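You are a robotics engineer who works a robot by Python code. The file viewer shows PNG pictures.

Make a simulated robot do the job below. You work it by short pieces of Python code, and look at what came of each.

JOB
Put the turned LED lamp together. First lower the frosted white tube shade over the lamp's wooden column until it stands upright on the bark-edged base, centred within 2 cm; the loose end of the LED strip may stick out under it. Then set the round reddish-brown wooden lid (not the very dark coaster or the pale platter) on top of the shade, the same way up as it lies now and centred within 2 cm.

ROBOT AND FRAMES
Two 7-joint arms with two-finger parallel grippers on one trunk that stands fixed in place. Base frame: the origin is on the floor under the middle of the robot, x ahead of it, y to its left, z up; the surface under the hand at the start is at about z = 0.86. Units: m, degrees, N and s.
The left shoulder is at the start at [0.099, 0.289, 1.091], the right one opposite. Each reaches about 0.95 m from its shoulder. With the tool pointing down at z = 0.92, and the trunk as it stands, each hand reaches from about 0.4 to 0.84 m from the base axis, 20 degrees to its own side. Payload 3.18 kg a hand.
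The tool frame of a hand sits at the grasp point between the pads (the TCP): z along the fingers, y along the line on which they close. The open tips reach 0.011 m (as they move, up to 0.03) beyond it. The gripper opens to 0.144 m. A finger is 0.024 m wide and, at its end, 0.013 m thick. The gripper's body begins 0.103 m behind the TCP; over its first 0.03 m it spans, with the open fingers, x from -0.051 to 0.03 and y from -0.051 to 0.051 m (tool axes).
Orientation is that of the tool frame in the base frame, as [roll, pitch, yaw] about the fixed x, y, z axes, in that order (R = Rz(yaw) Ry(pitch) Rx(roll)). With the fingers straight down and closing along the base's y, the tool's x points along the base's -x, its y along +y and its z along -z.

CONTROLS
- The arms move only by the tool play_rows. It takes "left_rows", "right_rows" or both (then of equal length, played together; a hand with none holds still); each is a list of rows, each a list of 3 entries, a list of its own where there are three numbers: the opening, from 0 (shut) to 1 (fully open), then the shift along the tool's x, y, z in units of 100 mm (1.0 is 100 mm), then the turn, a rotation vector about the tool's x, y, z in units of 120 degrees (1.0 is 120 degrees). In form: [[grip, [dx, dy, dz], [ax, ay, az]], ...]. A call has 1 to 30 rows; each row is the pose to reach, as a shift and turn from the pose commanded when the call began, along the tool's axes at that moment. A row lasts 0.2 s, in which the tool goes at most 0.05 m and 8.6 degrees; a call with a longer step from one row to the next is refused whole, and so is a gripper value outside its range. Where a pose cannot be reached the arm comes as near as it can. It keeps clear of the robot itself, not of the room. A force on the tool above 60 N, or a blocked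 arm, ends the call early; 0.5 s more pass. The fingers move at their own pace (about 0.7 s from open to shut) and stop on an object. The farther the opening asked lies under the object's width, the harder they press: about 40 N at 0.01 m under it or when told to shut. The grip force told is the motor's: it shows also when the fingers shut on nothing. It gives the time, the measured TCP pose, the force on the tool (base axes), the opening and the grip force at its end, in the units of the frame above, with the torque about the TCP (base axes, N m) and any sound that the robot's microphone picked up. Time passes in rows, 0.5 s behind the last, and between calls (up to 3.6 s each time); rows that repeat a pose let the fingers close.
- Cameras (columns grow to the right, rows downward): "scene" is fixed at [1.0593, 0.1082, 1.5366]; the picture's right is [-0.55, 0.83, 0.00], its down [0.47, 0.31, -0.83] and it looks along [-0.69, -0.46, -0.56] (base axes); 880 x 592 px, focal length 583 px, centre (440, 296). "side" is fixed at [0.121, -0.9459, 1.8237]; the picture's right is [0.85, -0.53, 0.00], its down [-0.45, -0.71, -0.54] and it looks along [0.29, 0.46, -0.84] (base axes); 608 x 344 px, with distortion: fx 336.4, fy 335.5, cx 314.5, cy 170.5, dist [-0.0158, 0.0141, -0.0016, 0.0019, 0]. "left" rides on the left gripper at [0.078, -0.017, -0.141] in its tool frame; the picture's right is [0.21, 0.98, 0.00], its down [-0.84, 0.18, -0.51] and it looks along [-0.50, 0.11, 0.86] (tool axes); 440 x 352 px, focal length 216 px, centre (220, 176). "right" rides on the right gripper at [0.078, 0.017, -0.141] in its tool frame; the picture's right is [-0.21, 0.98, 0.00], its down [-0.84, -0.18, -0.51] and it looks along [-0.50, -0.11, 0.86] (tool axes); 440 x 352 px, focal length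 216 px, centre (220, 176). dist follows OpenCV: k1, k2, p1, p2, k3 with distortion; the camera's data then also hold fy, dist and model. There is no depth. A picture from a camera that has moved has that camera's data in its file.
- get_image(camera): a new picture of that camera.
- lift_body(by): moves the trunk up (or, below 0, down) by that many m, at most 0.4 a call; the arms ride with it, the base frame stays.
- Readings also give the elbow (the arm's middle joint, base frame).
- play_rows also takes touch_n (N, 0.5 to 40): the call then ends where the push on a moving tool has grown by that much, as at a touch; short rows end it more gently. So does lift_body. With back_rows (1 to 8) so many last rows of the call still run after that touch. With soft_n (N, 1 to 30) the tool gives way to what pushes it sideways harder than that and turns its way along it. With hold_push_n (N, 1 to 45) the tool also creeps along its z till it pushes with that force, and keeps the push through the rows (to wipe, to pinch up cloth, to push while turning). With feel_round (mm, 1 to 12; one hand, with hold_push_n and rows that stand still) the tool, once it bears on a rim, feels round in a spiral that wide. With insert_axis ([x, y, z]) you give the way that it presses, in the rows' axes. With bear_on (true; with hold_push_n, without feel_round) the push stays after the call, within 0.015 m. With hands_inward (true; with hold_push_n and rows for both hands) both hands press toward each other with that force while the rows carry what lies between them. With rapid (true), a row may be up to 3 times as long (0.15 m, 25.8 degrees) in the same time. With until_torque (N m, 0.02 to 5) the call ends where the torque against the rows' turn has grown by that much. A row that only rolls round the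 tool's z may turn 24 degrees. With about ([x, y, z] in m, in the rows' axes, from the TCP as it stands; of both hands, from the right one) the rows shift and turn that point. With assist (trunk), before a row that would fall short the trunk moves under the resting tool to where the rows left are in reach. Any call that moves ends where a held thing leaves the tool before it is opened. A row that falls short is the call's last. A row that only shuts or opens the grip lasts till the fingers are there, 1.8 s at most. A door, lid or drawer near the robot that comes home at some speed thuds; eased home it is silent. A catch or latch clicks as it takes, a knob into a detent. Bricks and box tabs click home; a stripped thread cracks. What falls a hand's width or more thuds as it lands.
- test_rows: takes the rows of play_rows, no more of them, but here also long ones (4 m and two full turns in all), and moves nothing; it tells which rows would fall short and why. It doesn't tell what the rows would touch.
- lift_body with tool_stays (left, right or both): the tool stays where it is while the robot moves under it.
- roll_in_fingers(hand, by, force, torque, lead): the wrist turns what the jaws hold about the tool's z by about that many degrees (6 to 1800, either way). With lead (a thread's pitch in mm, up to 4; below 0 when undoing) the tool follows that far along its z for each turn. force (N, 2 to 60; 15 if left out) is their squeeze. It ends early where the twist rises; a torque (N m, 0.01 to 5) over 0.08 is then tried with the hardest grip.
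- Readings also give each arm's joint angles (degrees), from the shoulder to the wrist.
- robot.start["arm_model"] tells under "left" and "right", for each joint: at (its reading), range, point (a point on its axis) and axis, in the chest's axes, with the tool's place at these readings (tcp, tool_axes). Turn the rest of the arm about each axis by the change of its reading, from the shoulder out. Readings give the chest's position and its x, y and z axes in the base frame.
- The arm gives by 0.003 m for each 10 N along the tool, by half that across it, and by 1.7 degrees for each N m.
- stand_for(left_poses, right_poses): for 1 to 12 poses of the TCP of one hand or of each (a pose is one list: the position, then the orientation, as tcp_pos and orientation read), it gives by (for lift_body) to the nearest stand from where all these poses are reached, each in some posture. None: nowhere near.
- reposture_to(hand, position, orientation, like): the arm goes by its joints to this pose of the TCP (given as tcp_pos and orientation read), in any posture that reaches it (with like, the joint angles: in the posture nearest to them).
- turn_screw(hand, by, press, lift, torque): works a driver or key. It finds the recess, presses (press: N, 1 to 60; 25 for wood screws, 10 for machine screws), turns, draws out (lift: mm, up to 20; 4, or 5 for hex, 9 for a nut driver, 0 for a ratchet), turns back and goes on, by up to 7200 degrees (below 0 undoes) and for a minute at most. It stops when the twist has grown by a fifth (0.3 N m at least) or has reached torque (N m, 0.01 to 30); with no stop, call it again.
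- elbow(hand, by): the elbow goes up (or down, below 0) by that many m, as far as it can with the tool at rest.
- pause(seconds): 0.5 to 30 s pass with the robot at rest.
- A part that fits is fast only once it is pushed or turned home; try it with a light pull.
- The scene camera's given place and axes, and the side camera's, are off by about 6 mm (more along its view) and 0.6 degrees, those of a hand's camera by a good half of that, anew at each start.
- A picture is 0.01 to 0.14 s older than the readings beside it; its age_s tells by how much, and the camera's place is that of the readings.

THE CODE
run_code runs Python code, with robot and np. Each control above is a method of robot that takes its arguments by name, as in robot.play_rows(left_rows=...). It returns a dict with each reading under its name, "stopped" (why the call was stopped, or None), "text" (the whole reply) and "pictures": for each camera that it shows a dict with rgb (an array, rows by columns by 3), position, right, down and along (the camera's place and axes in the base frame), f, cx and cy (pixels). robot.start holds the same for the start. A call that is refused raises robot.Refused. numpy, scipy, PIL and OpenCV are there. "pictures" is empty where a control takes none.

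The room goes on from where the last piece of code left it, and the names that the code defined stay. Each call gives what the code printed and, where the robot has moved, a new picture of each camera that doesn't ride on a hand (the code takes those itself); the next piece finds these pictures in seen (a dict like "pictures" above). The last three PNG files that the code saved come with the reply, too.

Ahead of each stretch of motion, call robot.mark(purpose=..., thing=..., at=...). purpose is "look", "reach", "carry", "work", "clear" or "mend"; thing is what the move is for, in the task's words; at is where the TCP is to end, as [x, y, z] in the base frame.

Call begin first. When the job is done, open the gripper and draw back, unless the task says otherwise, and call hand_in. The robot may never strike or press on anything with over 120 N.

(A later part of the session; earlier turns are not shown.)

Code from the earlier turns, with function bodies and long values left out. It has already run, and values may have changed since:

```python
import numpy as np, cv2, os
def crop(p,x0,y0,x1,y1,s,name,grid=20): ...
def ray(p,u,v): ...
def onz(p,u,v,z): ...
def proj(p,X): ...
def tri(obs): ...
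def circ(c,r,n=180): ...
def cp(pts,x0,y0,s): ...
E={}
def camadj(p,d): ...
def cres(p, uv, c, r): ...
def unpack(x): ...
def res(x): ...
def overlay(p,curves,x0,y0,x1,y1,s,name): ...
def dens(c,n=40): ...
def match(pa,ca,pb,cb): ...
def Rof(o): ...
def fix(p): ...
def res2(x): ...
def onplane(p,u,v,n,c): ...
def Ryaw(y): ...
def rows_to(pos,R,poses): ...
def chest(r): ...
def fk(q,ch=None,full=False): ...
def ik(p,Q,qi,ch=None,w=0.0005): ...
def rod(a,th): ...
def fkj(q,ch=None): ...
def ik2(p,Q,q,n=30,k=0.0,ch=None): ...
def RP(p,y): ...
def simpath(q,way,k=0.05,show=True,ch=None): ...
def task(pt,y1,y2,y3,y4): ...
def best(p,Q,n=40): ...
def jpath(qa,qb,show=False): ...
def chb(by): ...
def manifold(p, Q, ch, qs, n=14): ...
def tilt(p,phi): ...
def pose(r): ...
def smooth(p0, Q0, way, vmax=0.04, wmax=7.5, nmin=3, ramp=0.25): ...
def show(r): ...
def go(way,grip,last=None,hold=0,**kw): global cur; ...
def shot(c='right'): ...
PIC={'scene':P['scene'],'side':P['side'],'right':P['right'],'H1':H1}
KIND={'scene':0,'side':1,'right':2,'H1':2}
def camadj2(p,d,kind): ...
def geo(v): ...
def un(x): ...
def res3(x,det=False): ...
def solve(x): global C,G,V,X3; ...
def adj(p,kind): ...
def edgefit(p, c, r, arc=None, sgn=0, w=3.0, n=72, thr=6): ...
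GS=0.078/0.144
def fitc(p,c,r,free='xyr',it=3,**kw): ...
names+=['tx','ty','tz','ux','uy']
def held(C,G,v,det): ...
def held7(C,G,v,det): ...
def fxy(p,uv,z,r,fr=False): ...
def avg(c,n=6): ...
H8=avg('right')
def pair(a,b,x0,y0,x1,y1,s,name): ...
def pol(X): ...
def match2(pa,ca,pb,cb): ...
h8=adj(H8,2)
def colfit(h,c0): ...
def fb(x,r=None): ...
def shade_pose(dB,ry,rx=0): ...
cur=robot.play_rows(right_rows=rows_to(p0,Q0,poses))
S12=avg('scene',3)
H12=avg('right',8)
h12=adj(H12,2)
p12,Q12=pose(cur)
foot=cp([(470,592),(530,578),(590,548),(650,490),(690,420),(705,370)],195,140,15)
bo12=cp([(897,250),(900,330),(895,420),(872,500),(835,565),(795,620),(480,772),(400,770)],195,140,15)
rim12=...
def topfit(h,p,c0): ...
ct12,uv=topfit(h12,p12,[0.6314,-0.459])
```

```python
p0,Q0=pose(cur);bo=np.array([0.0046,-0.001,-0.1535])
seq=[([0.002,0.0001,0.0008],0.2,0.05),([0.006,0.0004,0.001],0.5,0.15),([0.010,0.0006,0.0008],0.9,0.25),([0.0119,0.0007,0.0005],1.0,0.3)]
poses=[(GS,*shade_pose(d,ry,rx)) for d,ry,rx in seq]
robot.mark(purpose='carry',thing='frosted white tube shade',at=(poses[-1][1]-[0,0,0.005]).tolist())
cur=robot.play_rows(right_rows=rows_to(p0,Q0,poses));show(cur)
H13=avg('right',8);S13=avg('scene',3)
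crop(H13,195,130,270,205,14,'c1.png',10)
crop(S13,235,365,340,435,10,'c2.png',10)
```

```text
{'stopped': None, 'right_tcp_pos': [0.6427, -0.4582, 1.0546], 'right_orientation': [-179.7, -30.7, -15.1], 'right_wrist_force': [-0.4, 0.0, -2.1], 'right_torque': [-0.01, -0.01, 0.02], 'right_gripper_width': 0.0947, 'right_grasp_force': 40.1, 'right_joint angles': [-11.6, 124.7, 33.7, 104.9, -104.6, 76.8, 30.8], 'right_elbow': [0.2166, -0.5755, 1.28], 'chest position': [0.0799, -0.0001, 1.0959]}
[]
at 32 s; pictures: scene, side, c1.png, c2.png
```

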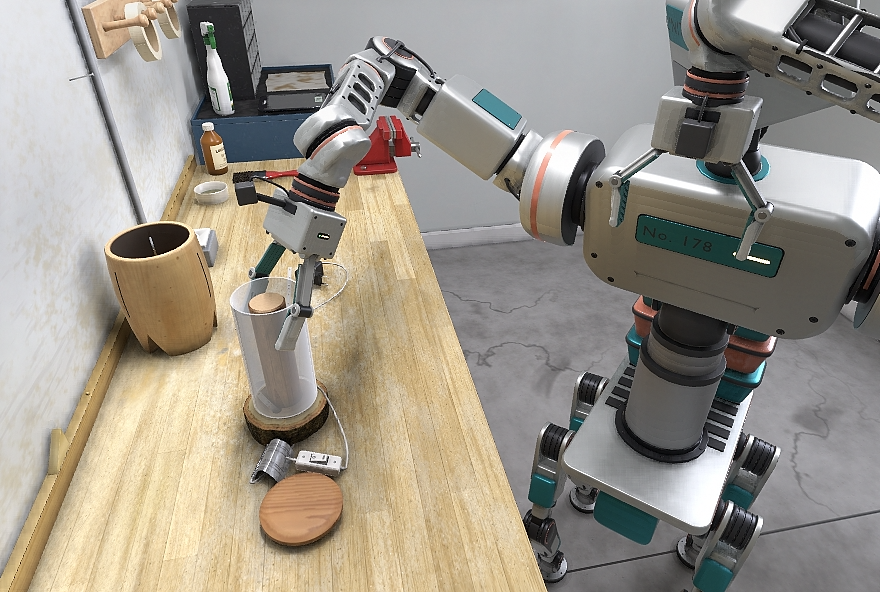

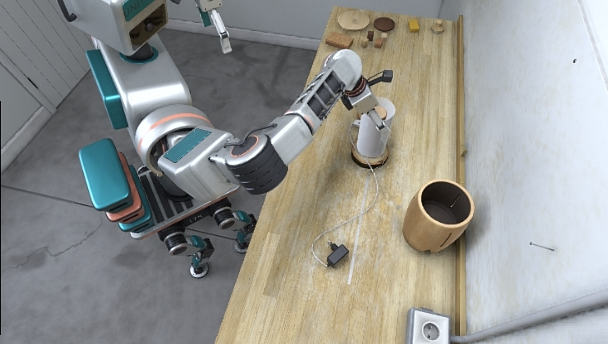

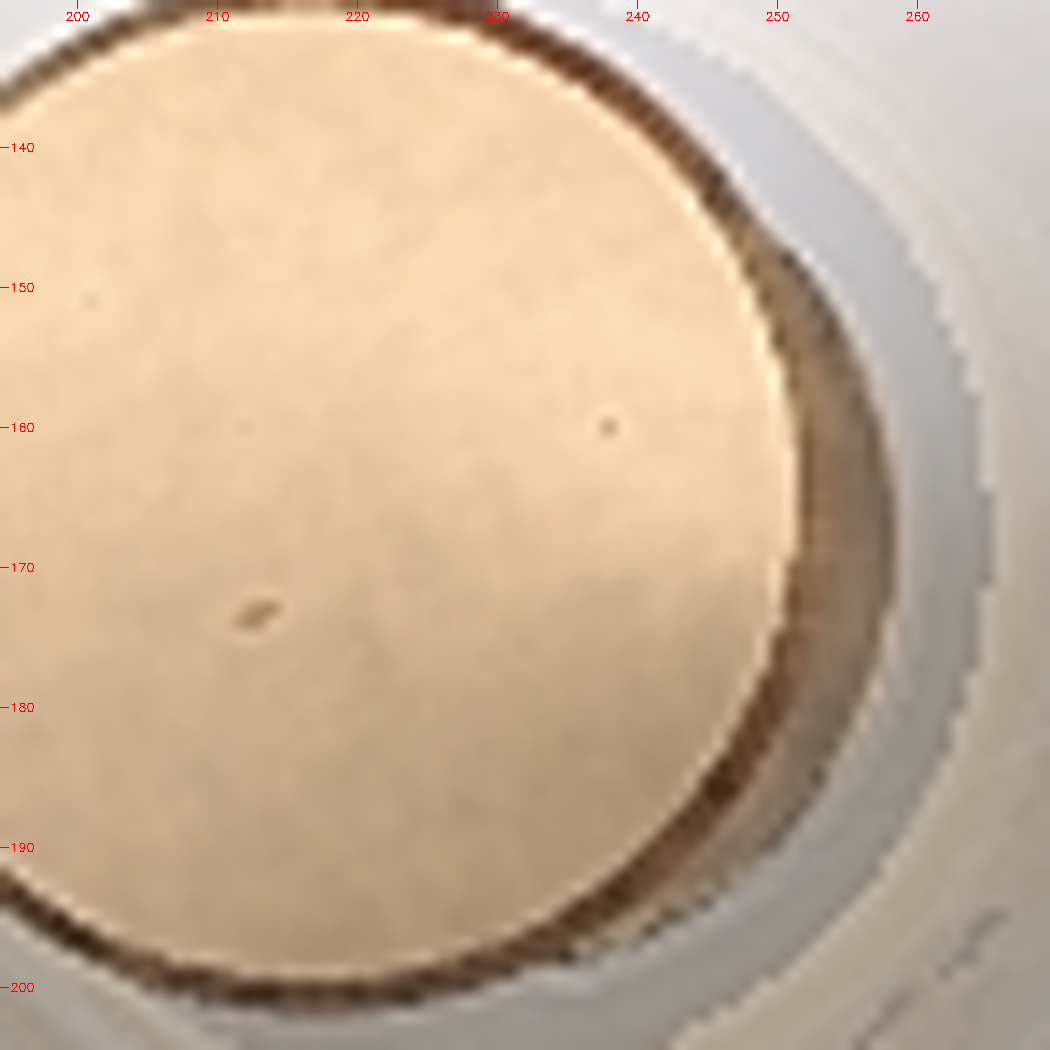

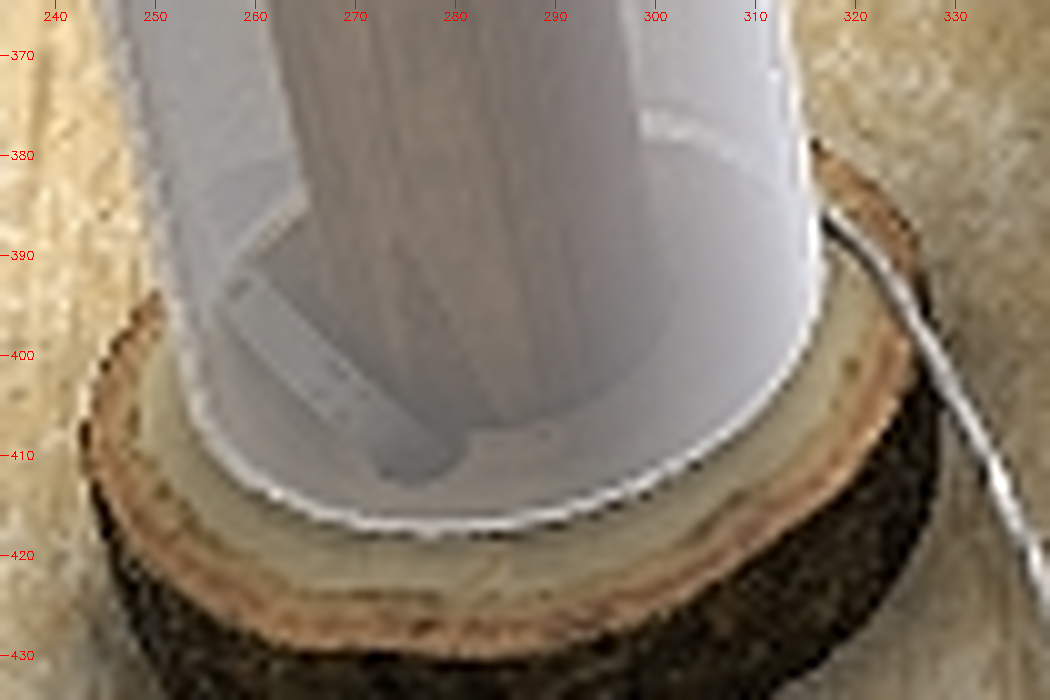

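```python
h13=adj(H13,2);p13,Q13=pose(cur);s13=adj(S13,0)
col13=colfit(h13,[0.644,-0.4607])
rim13=cp([(790,255),(845,335),(883,430),(898,540),(888,650),(845,765),(780,850),(690,915),(580,962)],195,130,14)
print('rim',fxy(h13,rim13,0.901,0.045))
rs=cp([(188,400),(215,455),(270,497),(350,527),(430,538),(520,531),(620,502),(710,455),(780,390),(820,310)],235,365,10)
for z in(0.899,0.901,0.903): print(z,fxy(s13,rs,z,V['sr']))
for q in cp([(825,213),(860,242),(895,283),(930,345)],235,365,10):
    for z in (0.897,0.899): X=onz(s13,*q,z);print(X.round(4),np.linalg.norm(X[:2]-[0.6465,-0.4579]).round(4),end=' | ')
    print()
D13=avg('side',4)
crop(D13,340,120,400,180,14,'c1.png',10)
pair(S12,S13,295,370,350,475,9,'c2.png')
```

```text
fit [ 0.6448 -0.4604  1.0724] 0.0247 69 0.09
rim (array([ 0.6476, -0.4566]), array([ 0.1, -0. , -0.1, -0.2,  0. ,  0.2,  0.2, -0.1, -0.1]))
0.899 (array([ 0.6454, -0.4584]), array([ 0.2,  0.2, -0.2, -0.2, -0.1,  0. , -0. ,  0.1,  0.1,  0. ]))
0.901 (array([ 0.6466, -0.4568]), array([ 0.1,  0.2, -0.2, -0.2, -0. ,  0. ,  0. ,  0.1,  0.1, -0. ]))
0.903 (array([ 0.6477, -0.4551]), array([ 0.1,  0.2, -0.2, -0.2, -0. ,  0.1,  0. ,  0.1,  0.1, -0.1]))
[ 0.6008 -0.4352  0.897 ] 0.051 | [ 0.6022 -0.4335  0.899 ] 0.0506 | 
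[ 0.6025 -0.426   0.897 ] 0.0543 | [ 0.604  -0.4243  0.899 ] 0.0542 | 
[ 0.6062 -0.4151  0.897 ] 0.0588 | [ 0.6076 -0.4134  0.899 ] 0.0591 | 
[ 0.6132 -0.4011  0.897 ] 0.0658 | [ 0.6146 -0.3995  0.899 ] 0.0665 |
at 32 s; pictures: c1.png, c2.png
```

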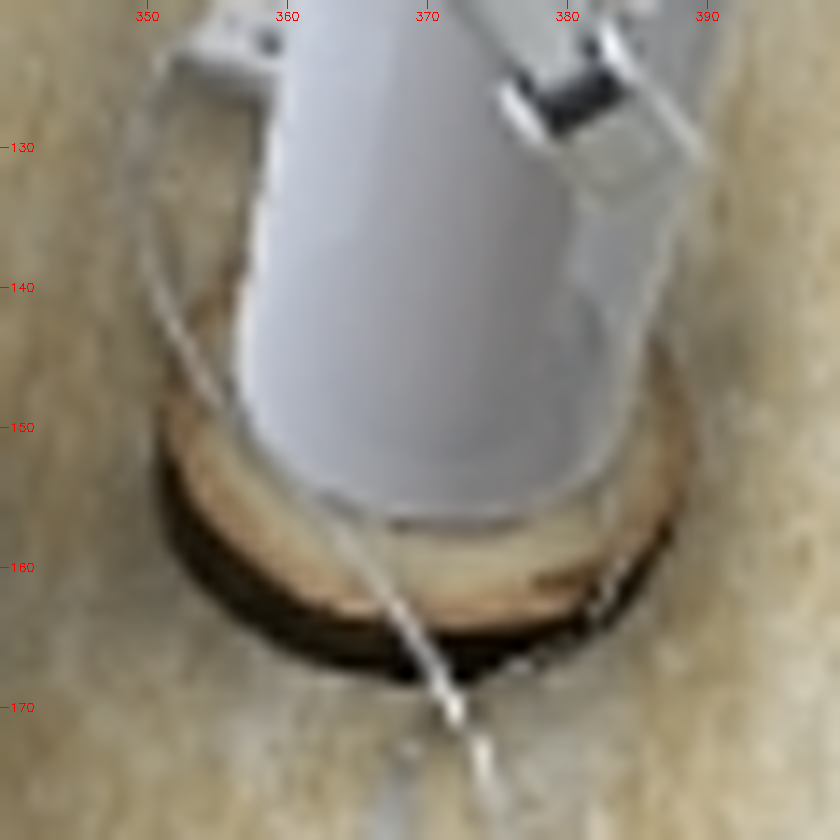

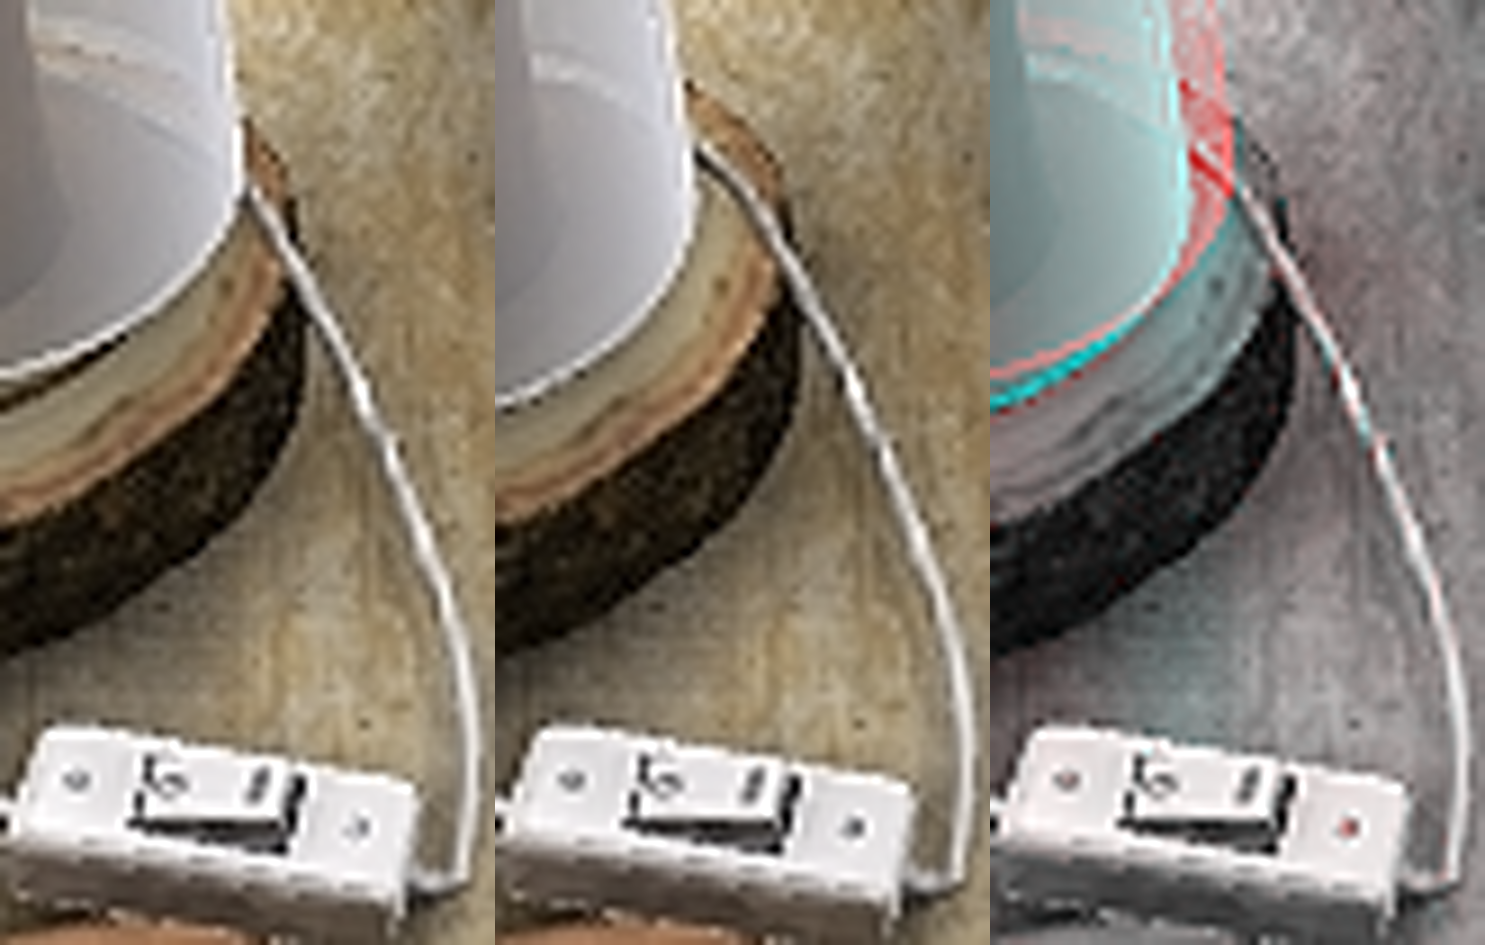

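```python
p0,Q0=pose(cur)
poses=[(GS,p0+[-0.0002,-0.0013,-z],Q0) for z in [0,0.001,0.002,0.003,0.004,0.005,0.006,0.007,0.008,0.009]]
cur=robot.play_rows(right_rows=rows_to(p0,Q0,poses),touch_n=6);show(cur)
H14=avg('right',8);S14=avg('scene',3);D14=avg('side',4)
crop(H14,195,130,270,205,14,'c1.png',10)
crop(S14,235,365,340,435,10,'c2.png',10)
crop(D14,340,120,400,180,14,'c3.png',10)
```

```text
{'stopped': "stopped in row 9 (right hand): the force on the tool changed by as much as was asked; the commanded pose now lies on the row's line, as far along as the tool got", 'right_tcp_pos': [0.6447, -0.4607, 1.0504], 'right_orientation': [-179.9, -30.8, -15.0], 'right_wrist_force': [0.9, 0.2, 1.3], 'right_torque': [-0.11, -0.02, -0.04], 'right_gripper_width': 0.0947, 'right_grasp_force': 39.7, 'right_joint angles': [-11.7, 124.6, 33.4, 105.0, -104.9, 76.3, 31.1], 'right_elbow': [0.2174, -0.5793, 1.2772], 'chest position': [0.0798, 0.0001, 1.0958]}
[]
at 34 s; pictures: scene, side, c1.png, c2.png, c3.png
```

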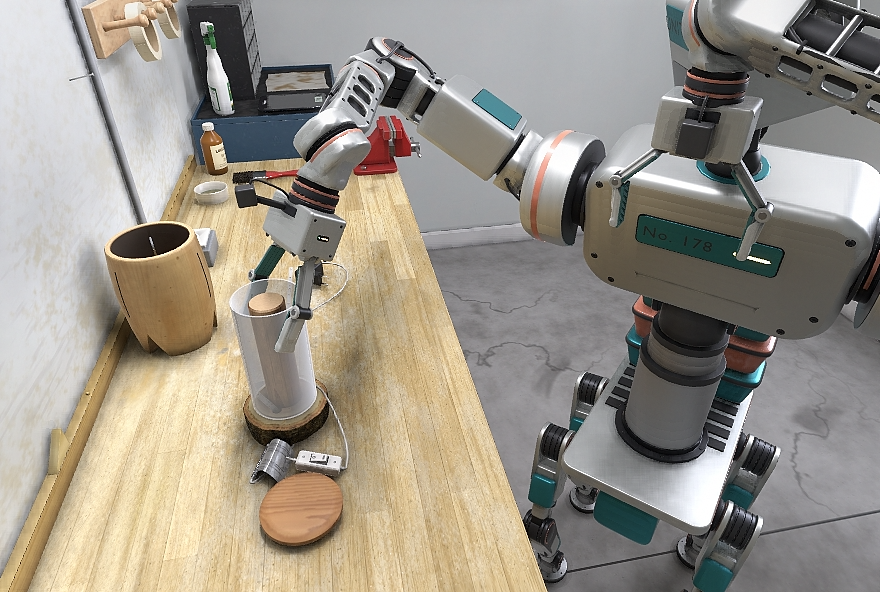

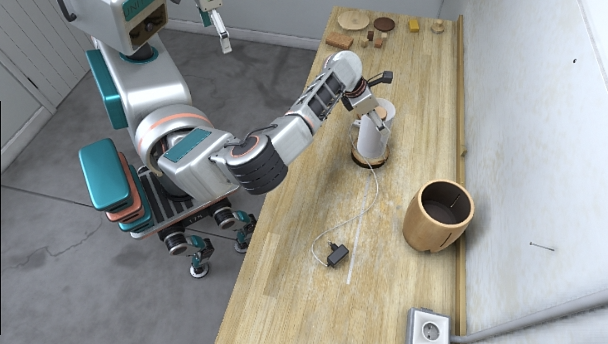

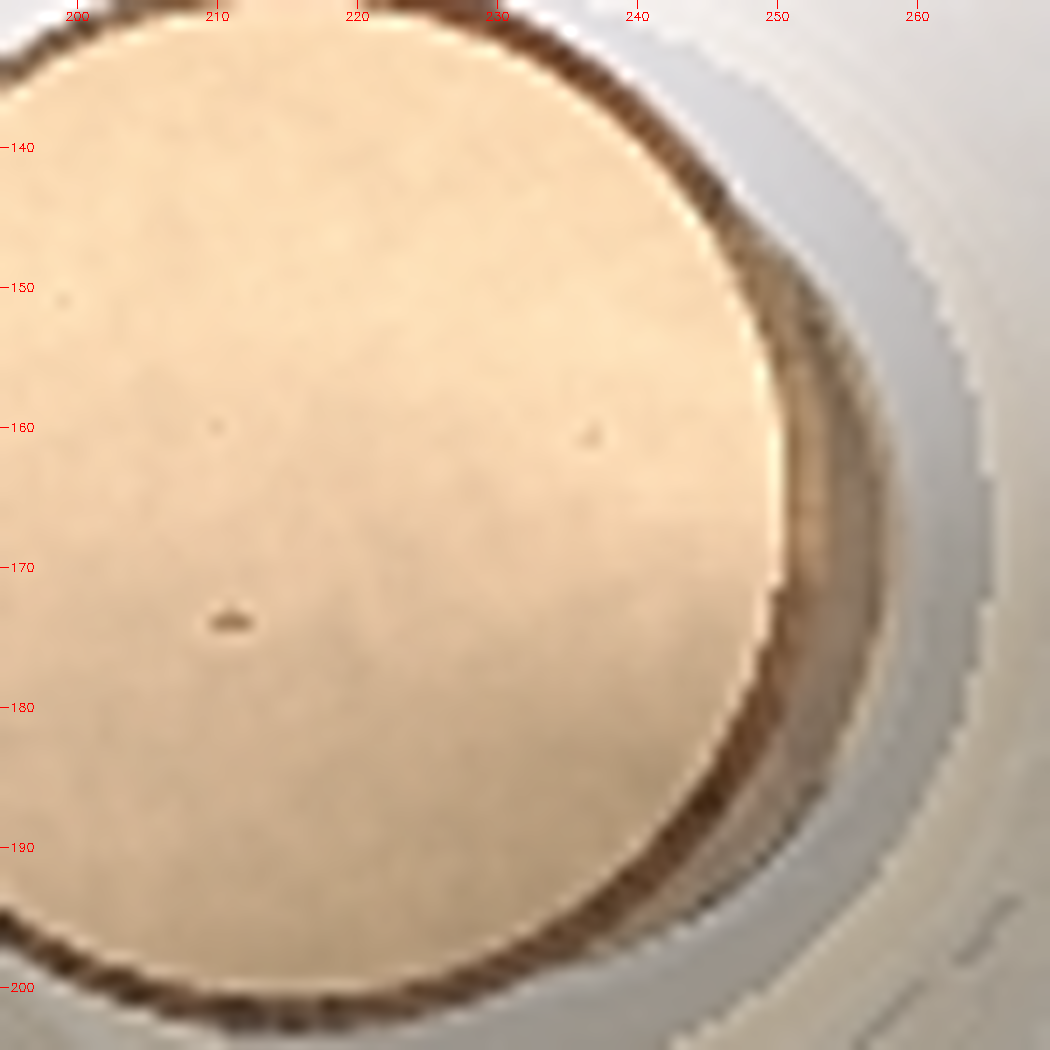

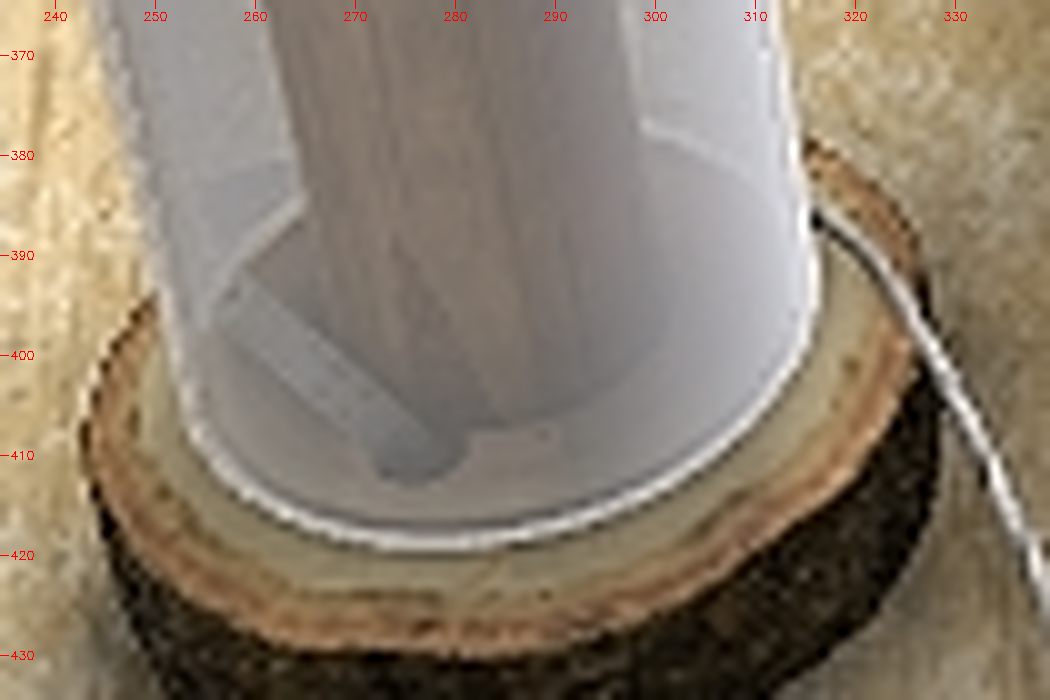

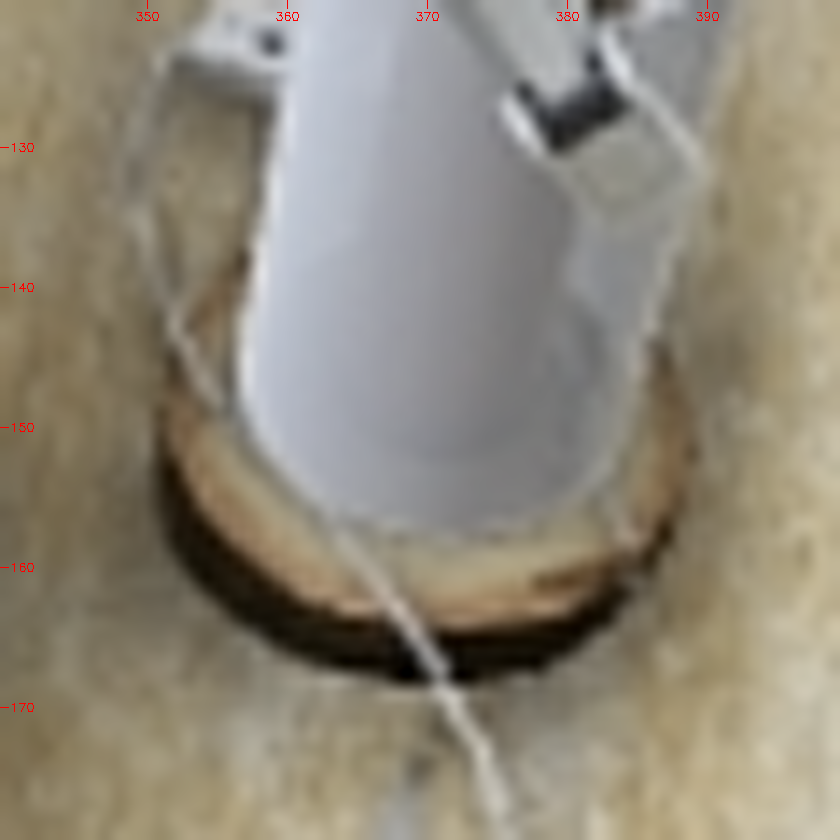

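```python
CP,CR=chest(cur);qn=np.array(cur['right_joint angles']);pn,Qn=pose(cur)
LA=np.array([0.6465,-0.458]);LTOP=1.082
def dl(X,top=LTOP,r=0.048,c=None):
    X=np.atleast_2d(X);h=np.maximum(0,np.linalg.norm(X[:,:2]-(LA if c is None else c),axis=1)-r);v=np.maximum(0,X[:,2]-top);return np.hypot(h,v)
HP=np.array([[x,y,z] for x in(-0.012,0.012) for y in(-0.085,0.085,-0.07,0.07) for z in(0.015,-0.02)]+[[x,y,-0.055] for x in(-0.015,0.015) for y in(-0.1,0.1)]+[[x,y,z] for x in(-0.051,0.03) for y in(-0.051,0,0.051) for z in(-0.103,-0.17)]+[[x,y,z] for x in(0.06,0.11) for y in(-0.01,0.045) for z in(-0.125,-0.17)])
def clear(q):
    X,R,_,ps=fkj(q);hp=X+HP@R.T
    fa=np.linspace(ps[3],ps[5],15);wr=np.linspace(ps[5],X-0.17*R[:,2],4)
    return dl(hp).min(),min(dl(fa).min()-0.048,dl(wr).min()-0.05),dl(hp,1.053,0.09,np.array([0.6135,-0.789])).min(),hp[:,2].min()
def jp(qa,qb,show=False):
    out=[];Xa=fkj(qa)[0];Xb=fkj(qb)[0];d=Xb-Xa;L=0;Xp=Xa
    for s in np.linspace(0,1,17):
        q=qa+s*(qb-qa);X,R,_,ps=fkj(q);u=np.clip((X-Xa)@d/(d@d),0,1);L+=np.linalg.norm(X-Xp);Xp=X
        out.append([np.linalg.norm(X-Xa-u*d),X[2]-min(Xa[2],Xb[2]),*clear(q)])
        if show: print(X.round(3),R[:,2].round(2),ps[3].round(2),np.round(out[-1],3))
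    o=np.array(out);return np.r_[o[:,0].max(),o[:,1:].min(0),L].round(3)
R_=[]
for pa,ta,fa in [([0.57,-0.44,1.15],30,-15),([0.54,-0.43,1.15],35,-5),([0.52,-0.42,1.13],35,5),([0.55,-0.40,1.16],45,10),([0.50,-0.40,1.10],35,10)]:
    qa,e,a=ik2(np.array(pa),tilt(ta,fa),qn,40,0)
    for pb,tb,fb_ in [([0.58,-0.36,1.12],25,20),([0.62,-0.32,1.12],20,25),([0.68,-0.29,1.08],10,30),([0.72,-0.29,1.02],5,35),([0.55,-0.33,1.08],25,20)]:
        for q3 in(-90,-110,-130):
            qb,e,a=ik2(np.array(pb),tilt(tb,fb_),np.array([135,35,q3,70,-115,110,-20.]),40,0)
            if e<0.001: R_.append((jp(qa,qb),pa,ta,fa,pb,tb,fb_,qa.round(0),qb.round(0)))
R_.sort(key=lambda r:r[0][-1])
for r in R_[:4]+[r for r in R_ if r[4][0]>0.6][:10]+[r for r in R_ if r[4][0]>0.7][:4]: print(*r)
```

```text
[ 0.044 -0.023  0.026  0.136  0.189  1.017  0.179] [0.5, -0.4, 1.1] 35 10 [0.55, -0.33, 1.08] 25 20 [  18.  105.   29.  128. -104.   92.    8.] [ 132.   66.  -86.  117. -115.  109.   -2.]
[ 0.042 -0.023  0.026  0.134  0.192  1.015  0.179] [0.5, -0.4, 1.1] 35 10 [0.55, -0.33, 1.08] 25 20 [  18.  105.   29.  128. -104.   92.    8.] [ 141.   66.  -97.  117. -110.  104.    0.]
[ 0.04  -0.024  0.026  0.132  0.194  1.012  0.187] [0.5, -0.4, 1.1] 35 10 [0.55, -0.33, 1.08] 25 20 [  18.  105.   29.  128. -104.   92.    8.] [ 151.   65. -108.  117. -105.   98.    2.]
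[ 0.054 -0.029  0.     0.129  0.172  1.029  0.2  ] [0.5, -0.4, 1.1] 35 10 [0.58, -0.36, 1.12] 25 20 [  18.  105.   29.  128. -104.   92.    8.] [ 136.   63.  -88.  106. -114.  113.  -12.]
[ 0.066 -0.042  0.     0.094  0.161  1.01   0.269] [0.5, -0.4, 1.1] 35 10 [0.62, -0.32, 1.12] 20 25 [  18.  105.   29.  128. -104.   92.    8.] [ 135.   53.  -91.   95. -113.  114.  -18.]
[ 0.061 -0.044  0.     0.09   0.166  1.006  0.27 ] [0.5, -0.4, 1.1] 35 10 [0.62, -0.32, 1.12] 20 25 [  18.  105.   29.  128. -104.   92.    8.] [ 141.   52.  -99.   95. -107.  109.  -16.]
[ 0.058 -0.046  0.     0.086  0.172  1.002  0.278] [0.5, -0.4, 1.1] 35 10 [0.62, -0.32, 1.12] 20 25 [  18.  105.   29.  128. -104.   92.    8.] [ 148.   51. -108.   95. -100.  103.  -15.]
[ 0.08  -0.061  0.     0.088  0.136  1.006  0.319] [0.52, -0.42, 1.13] 35 5 [0.62, -0.32, 1.12] 20 25 [  16.  110.   30.  122. -102.   91.    9.] [ 141.   52.  -99.   95. -107.  109.  -16.]
[ 0.083 -0.06   0.     0.091  0.132  1.01   0.32 ] [0.52, -0.42, 1.13] 35 5 [0.62, -0.32, 1.12] 20 25 [  16.  110.   30.  122. -102.   91.    9.] [ 135.   53.  -91.   95. -113.  114.  -18.]
[ 0.078 -0.063  0.     0.083  0.141  1.003  0.325] [0.52, -0.42, 1.13] 35 5 [0.62, -0.32, 1.12] 20 25 [  16.  110.   30.  122. -102.   91.    9.] [ 148.   51. -108.   95. -100.  103.  -15.]
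[ 0.099 -0.051  0.     0.089  0.135  1.018  0.33 ] [0.55, -0.4, 1.16] 45 10 [0.62, -0.32, 1.12] 20 25 [  13.  108.   35.  122. -103.   81.   11.] [ 141.   52.  -99.   95. -107.  109.  -16.]
[ 0.105 -0.05   0.     0.092  0.131  1.021  0.332] [0.55, -0.4, 1.16] 45 10 [0.62, -0.32, 1.12] 20 25 [  13.  108.   35.  122. -103.   81.   11.] [ 135.   53.  -91.   95. -113.  114.  -18.]
[ 0.095 -0.052  0.     0.084  0.141  1.015  0.335] [0.55, -0.4, 1.16] 45 10 [0.62, -0.32, 1.12] 20 25 [  13.  108.   35.  122. -103.   81.   11.] [ 148.   51. -108.   95. -100.  103.  -15.]
[ 0.097 -0.071  0.     0.019  0.139  0.954  0.376] [0.5, -0.4, 1.1] 35 10 [0.68, -0.29, 1.08] 10 30 [  18.  105.   29.  128. -104.   92.    8.] [ 131.   38.  -97.   75. -112.  117.  -31.]
[ 0.114 -0.069  0.    -0.039  0.127  0.897  0.445] [0.5, -0.4, 1.1] 35 10 [0.72, -0.29, 1.02] 5 35 [  18.  105.   29.  128. -104.   92.    8.] [ 126.   31. -101.   63. -112.  116.  -42.]
[ 0.108 -0.072  0.    -0.044  0.135  0.892  0.449] [0.5, -0.4, 1.1] 35 10 [0.72, -0.29, 1.02] 5 35 [  18.  105.   29.  128. -104.   92.    8.] [ 129.   30. -107.   63. -105.  111.  -40.]
[ 0.103 -0.076  0.    -0.05   0.142  0.886  0.458] [0.5, -0.4, 1.1] 35 10 [0.72, -0.29, 1.02] 5 35 [  18.  105.   29.  128. -104.   92.    8.] [ 132.   29. -114.   63.  -98.  107.  -40.]
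[ 0.146 -0.072  0.    -0.043  0.088  0.892  0.504] [0.52, -0.42, 1.13] 35 5 [0.72, -0.29, 1.02] 5 35 [  16.  110.   30.  122. -102.   91.    9.] [ 126.   31. -101.   63. -112.  116.  -42.]
at 34 s; pictures: none, as the robot has not moved
```

```python
p0,Q0=pose(cur);Pa=np.array([0.505,-0.41,1.135]);Qa=tilt(35,5)
robot.mark(purpose='clear',thing='frosted white tube shade',at=Pa.tolist())
path=smooth(p0,Q0,[(p0-0.085*Q0[:,2],Q0),(Pa,Qa)],vmax=0.03)
poses=[(0.72,p0,Q0),(0.88,p0,Q0)]+[(0.92,p,Q) for p,Q in path]
rows=rows_to(p0,Q0,poses);print(len(rows),robot.test_rows(right_rows=rows)['text'])
cur=robot.play_rows(right_rows=rows);show(cur)
H15=avg('right',4);S15=avg('scene',4);D15=avg('side',4)
crop(H15,0,0,440,300,2.5,'c1.png',20)
crop(S15,215,265,355,480,5,'c2.png',10)
crop(D15,340,85,410,185,10,'c3.png',10)
```

```text
10 every row is in reach
{'stopped': None, 'right_tcp_pos': [0.5035, -0.4094, 1.1361], 'right_orientation': [-179.7, -35.3, 4.7], 'right_wrist_force': [0.8, 0.4, -0.4], 'right_torque': [0.01, 0.01, 0.02], 'right_gripper_width': 0.1328, 'right_grasp_force': 0.0, 'right_joint angles': [18.7, 109.6, 30.4, 124.2, -102.0, 92.8, 10.8], 'right_elbow': [0.1099, -0.6277, 1.2338], 'chest position': [0.0801, 0.0003, 1.0973]}
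[]
at 37 s; pictures: scene, side, c1.png, c2.png, c3.png
```

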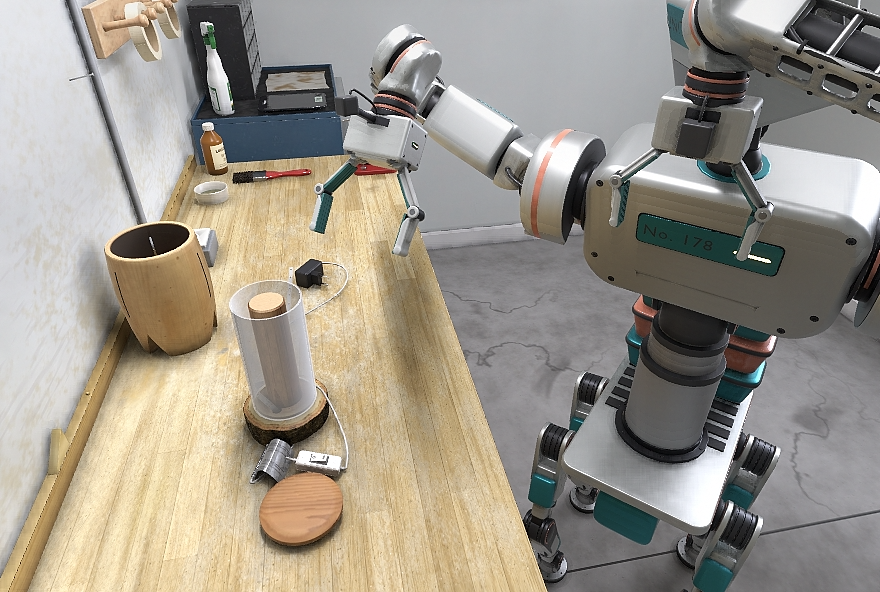

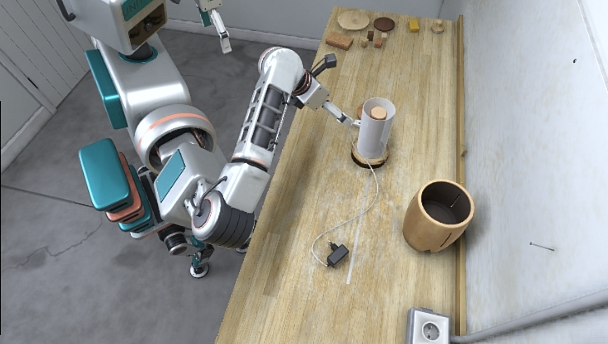

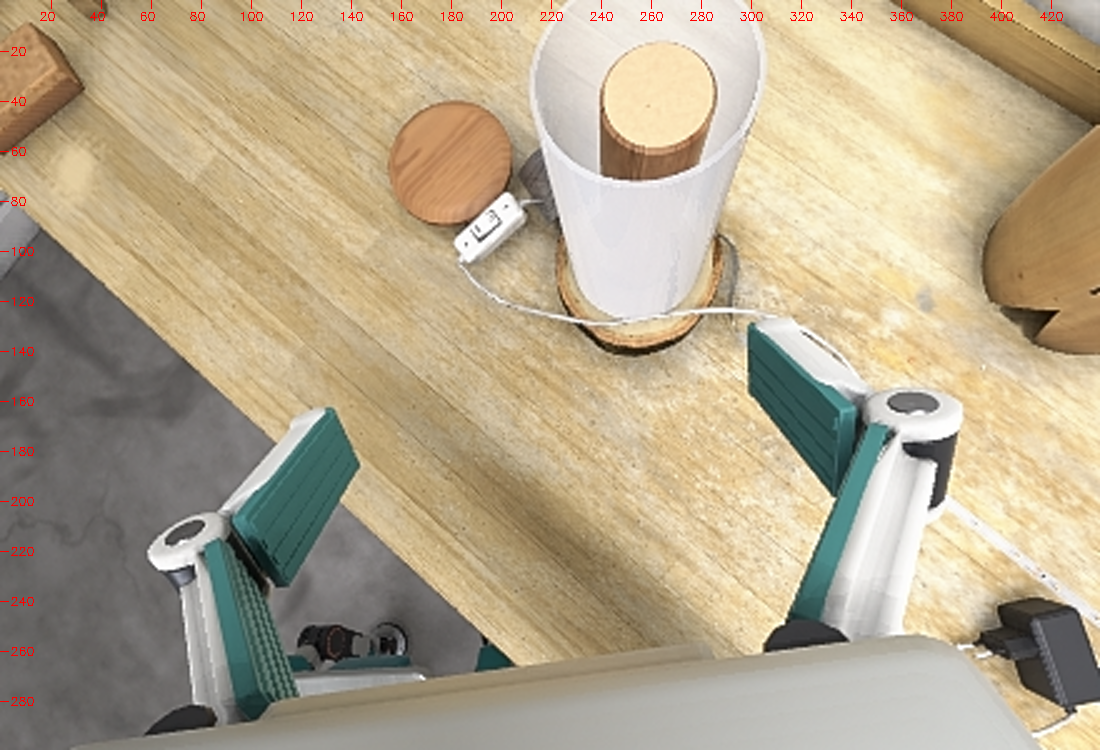

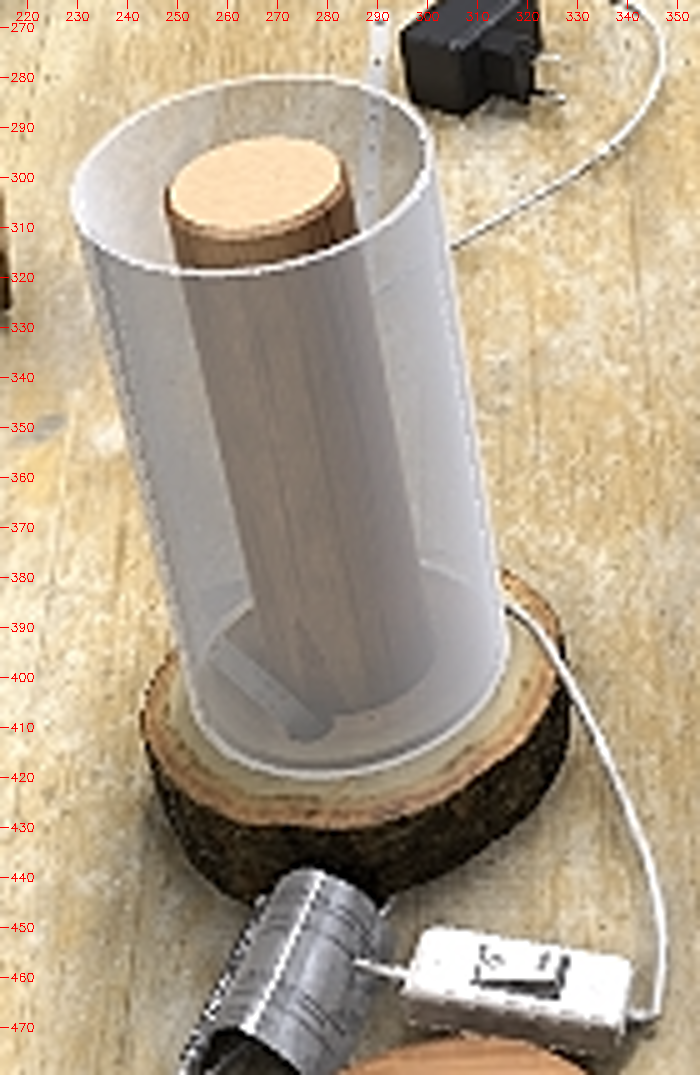

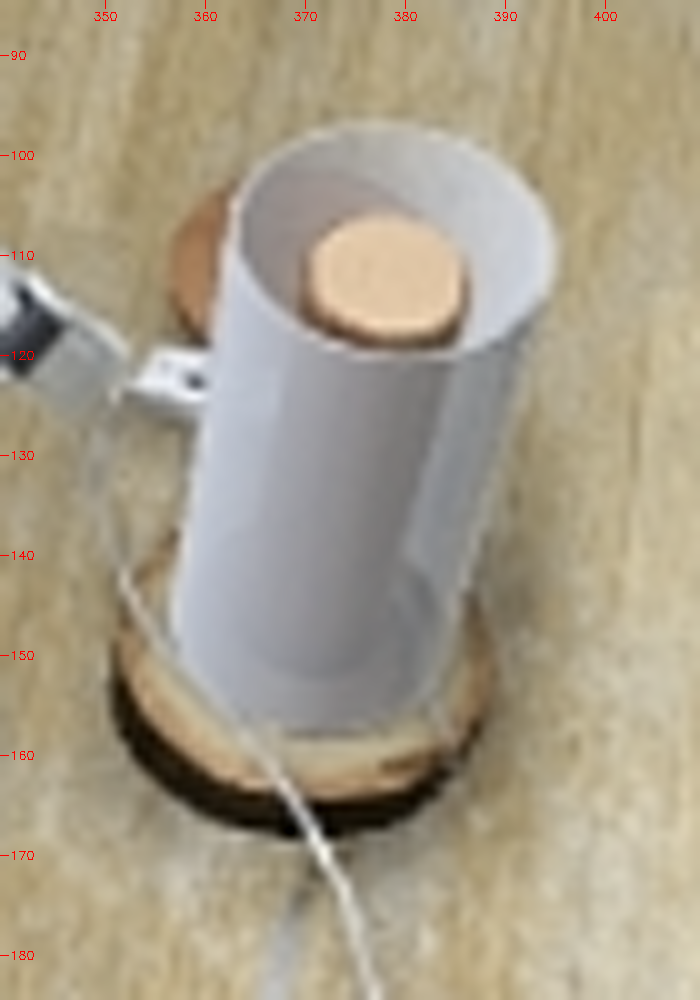

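```python
h15=adj(H15,2);s15=adj(S15,0);d15=adj(D15,1)
crop(H15,215,90,305,145,12,'c1.png',10)
crop(H15,205,0,315,85,9,'c2.png',10)
crop(H15,148,32,232,112,12,'c3.png',10)
```

```text
at 37 s; pictures: c1.png, c2.png, c3.png
```

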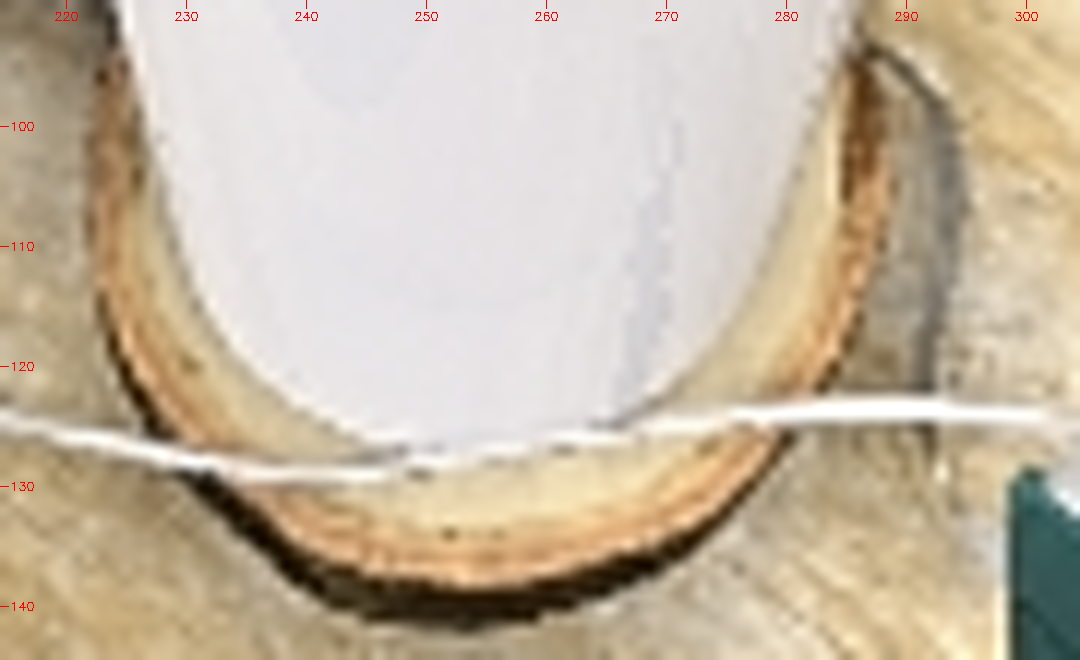

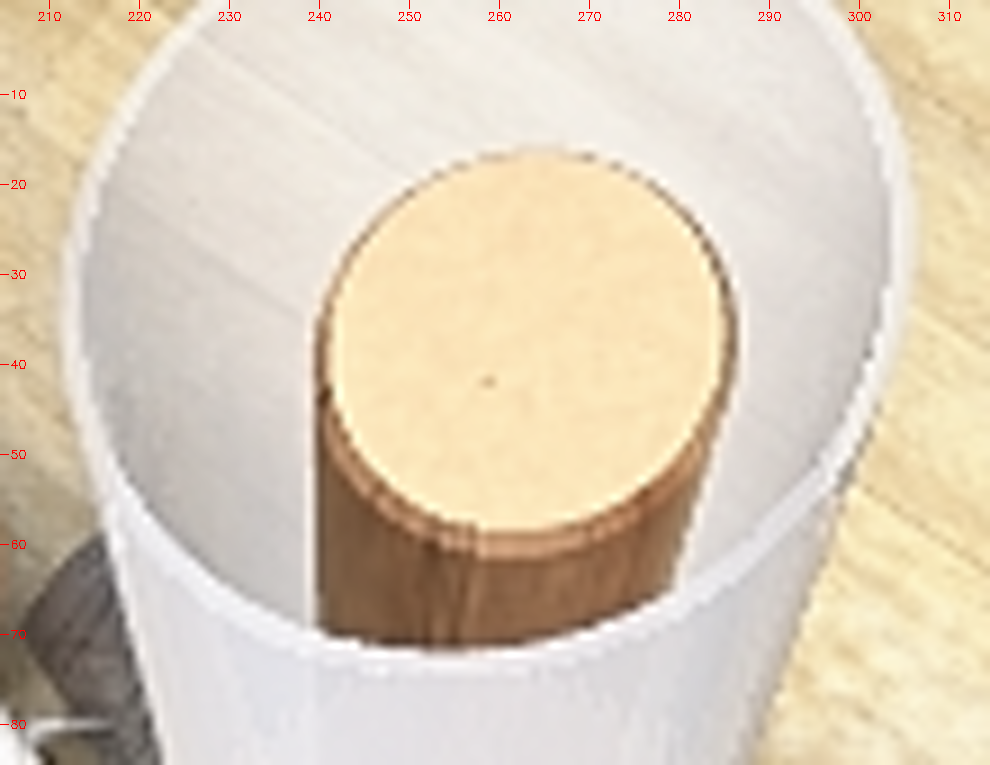

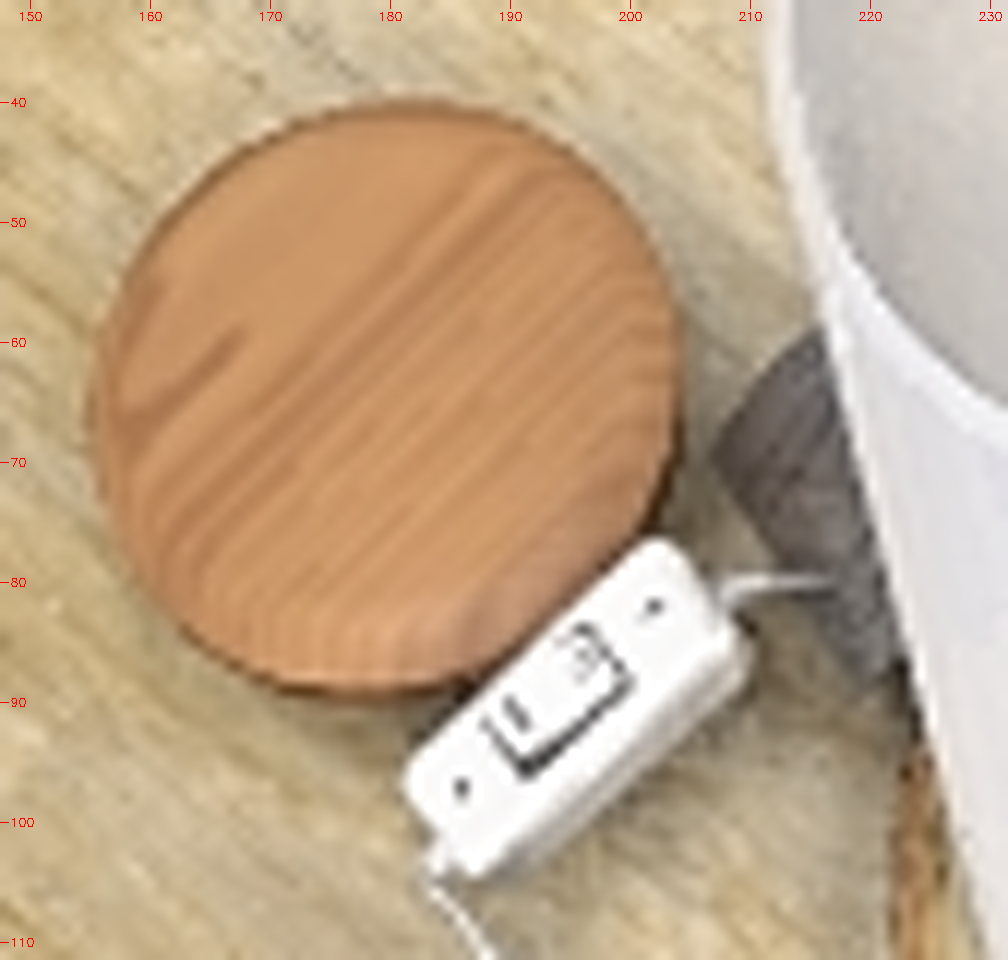

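```python
PIC['H15']=H15;KIND['H15']=2;PIC['S15']=S15;KIND['S15']=0;PIC['D15']=D15;KIND['D15']=1;PIC['H8']=H8;KIND['H8']=2
topH=cp([(195,5),(130,85),(80,185),(59,290),(66,400),(880,65),(910,150),(917,240),(900,340),(825,5)],205,0,9)
topHin=cp([(80,300),(88,410),(130,500),(210,582),(320,635),(440,650),(560,632),(680,578),(790,480),(860,370),(890,250),(880,140)],205,0,9)
topS=cp([(70,205),(90,160),(140,113),(210,84),(290,74),(360,84),(415,113),(435,152),(420,195),(370,240),(290,269),(210,277),(140,268),(90,243)],215,265,5)
topD=cp([(228,228),(250,172),(305,132),(385,119),(470,140),(535,190),(558,255),(535,318),(470,357),(400,363),(320,345),(255,295)],340,85,10)
botH=cp([(178,240),(205,330),(260,395),(340,438),(660,395),(725,335)],215,90,12)
botS=cp([(192,720),(225,757),(275,777),(330,781),(390,768),(450,735),(492,690),(508,645)],215,265,5)
E['lid']['H15']=cp([(86,420),(105,310),(165,210),(260,135),(400,98),(510,118),(600,178),(660,255),(684,340),(115,540),(180,625),(270,680),(380,696)],148,32,12)
uvl=edgefit(h8,[0.7603,-0.314,0.872],0.0543,arc=[(85,300)],sgn=(0,1,1),w=4);E['lid']['H8']=uvl[::3]
E['coltop']['H15']=cp([(316,370),(335,275),(400,192),(480,152),(560,143),(650,175),(715,240),(739,330),(380,505),(490,558),(620,525),(715,425)],205,0,9)
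del E['boss']
names+=['ax','ay','az','qx','qy']
def seated(C,G,v,det):
    t=np.array([v['ax'],v['ay'],v['az']]);b=np.array([v['qx'],v['qy'],v['az']-(v['sz']-v['zt'])])
    e=[cres(C['H15'],topH,t,v['sr']),cres(C['H15'],topHin,t,v['si']),cres(C['S15'],topS,t,v['sr']),cres(C['D15'],topD,t,v['sr']),cres(C['H15'],botH,b,v['sr']),cres(C['S15'],botS,b,v['sr'])]
    if det: print('seated',[(float(k.mean().round(2)),float(k.std().round(2))) for k in e])
    return np.r_[np.concatenate(e)/0.5,(v['bz']-0.899)/0.01,(v['br']-0.044)/0.01]
EXTRA=[held,seated]
solve(np.r_[X3,0.646,-0.458,1.08,0.6465,-0.458])
```

```text
coltop scene 0.12 0.36
coltop side -0.02 0.4
coltop right -0.08 0.42
coltop H6 0.0 0.21
coltop H7 -0.13 0.23
coltop H15 0.28 0.58
shadetop scene -0.13 0.31
shadetop side -0.48 0.54
shadetop right -0.38 0.73
shadetop H1 0.04 0.24
shadebot scene -0.48 0.31
shadebot side 0.13 0.39
shadebot right -0.27 0.49
shadebot H1 0.92 0.31
lid scene 0.0 0.32
lid side -0.47 0.39
lid right -0.08 0.35
lid H15 -0.08 0.32
lid H8 0.36 0.86
shadetopin H1 -0.23 0.36
shadebotin H1 0.2 0.39
held [(np.float64(-0.17), np.float64(0.68)), (np.float64(-0.13), np.float64(0.21)), (np.float64(0.19), np.float64(0.25)), (np.float64(-0.08), np.float64(0.36))]
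seated [(0.28, 0.54), (0.32, 0.75), (0.13, 0.4), (0.2, 0.11), (0.71, 0.45), (0.03, 0.46)]
[[-0.0025 -0.0008 -0.0103 -0.0028 -0.0005  0.0079]
 [ 0.0002  0.002  -0.0016 -0.002   0.0037  0.0033]
 [ 0.0021  0.0002  0.0018 -0.007   0.002   0.0002]]
{'cx': (0.6445, 0.4), 'cy': (-0.461, 0.2), 'cz': (1.0707, 1.0), 'cr': (0.0248, 0.1), 'sx': (0.3734, 0.4), 'sy': (-0.8513, 0.3), 'sz': (1.0405, 1.1), 'sr': (0.0481, 0.1), 'zt': (0.8549, 1.2), 'lx': (0.7617, 0.6), 'ly': (-0.3146, 0.4), 'lz': (0.8687, 1.2), 'lr': (0.0544, 0.2), 'bz': (0.899, 10.0), 'br': (0.044, 10.0), 'ex': (0.3316, 0.7), 'ey': (-0.7954, 0.7), 'ez': (0.8556, 1.4), 'fw': (0.0119, 0.2), 'fz': (0.0128, 0.8), 'si': (0.0453, 0.1), 'tx': (0.6437, 0.4), 'ty': (-0.4574, 0.3), 'tz': (1.2746, 1.0), 'ux': (0.6443, 0.4), 'uy': (-0.4575, 0.3), 'ax': (0.6485, 0.5), 'ay': (-0.4558, 0.3), 'az': (1.0796, 1.0), 'qx': (0.6478, 0.6), 'qy': (-0.4593, 0.5)}
at 37 s; pictures: none, as the robot has not moved
```

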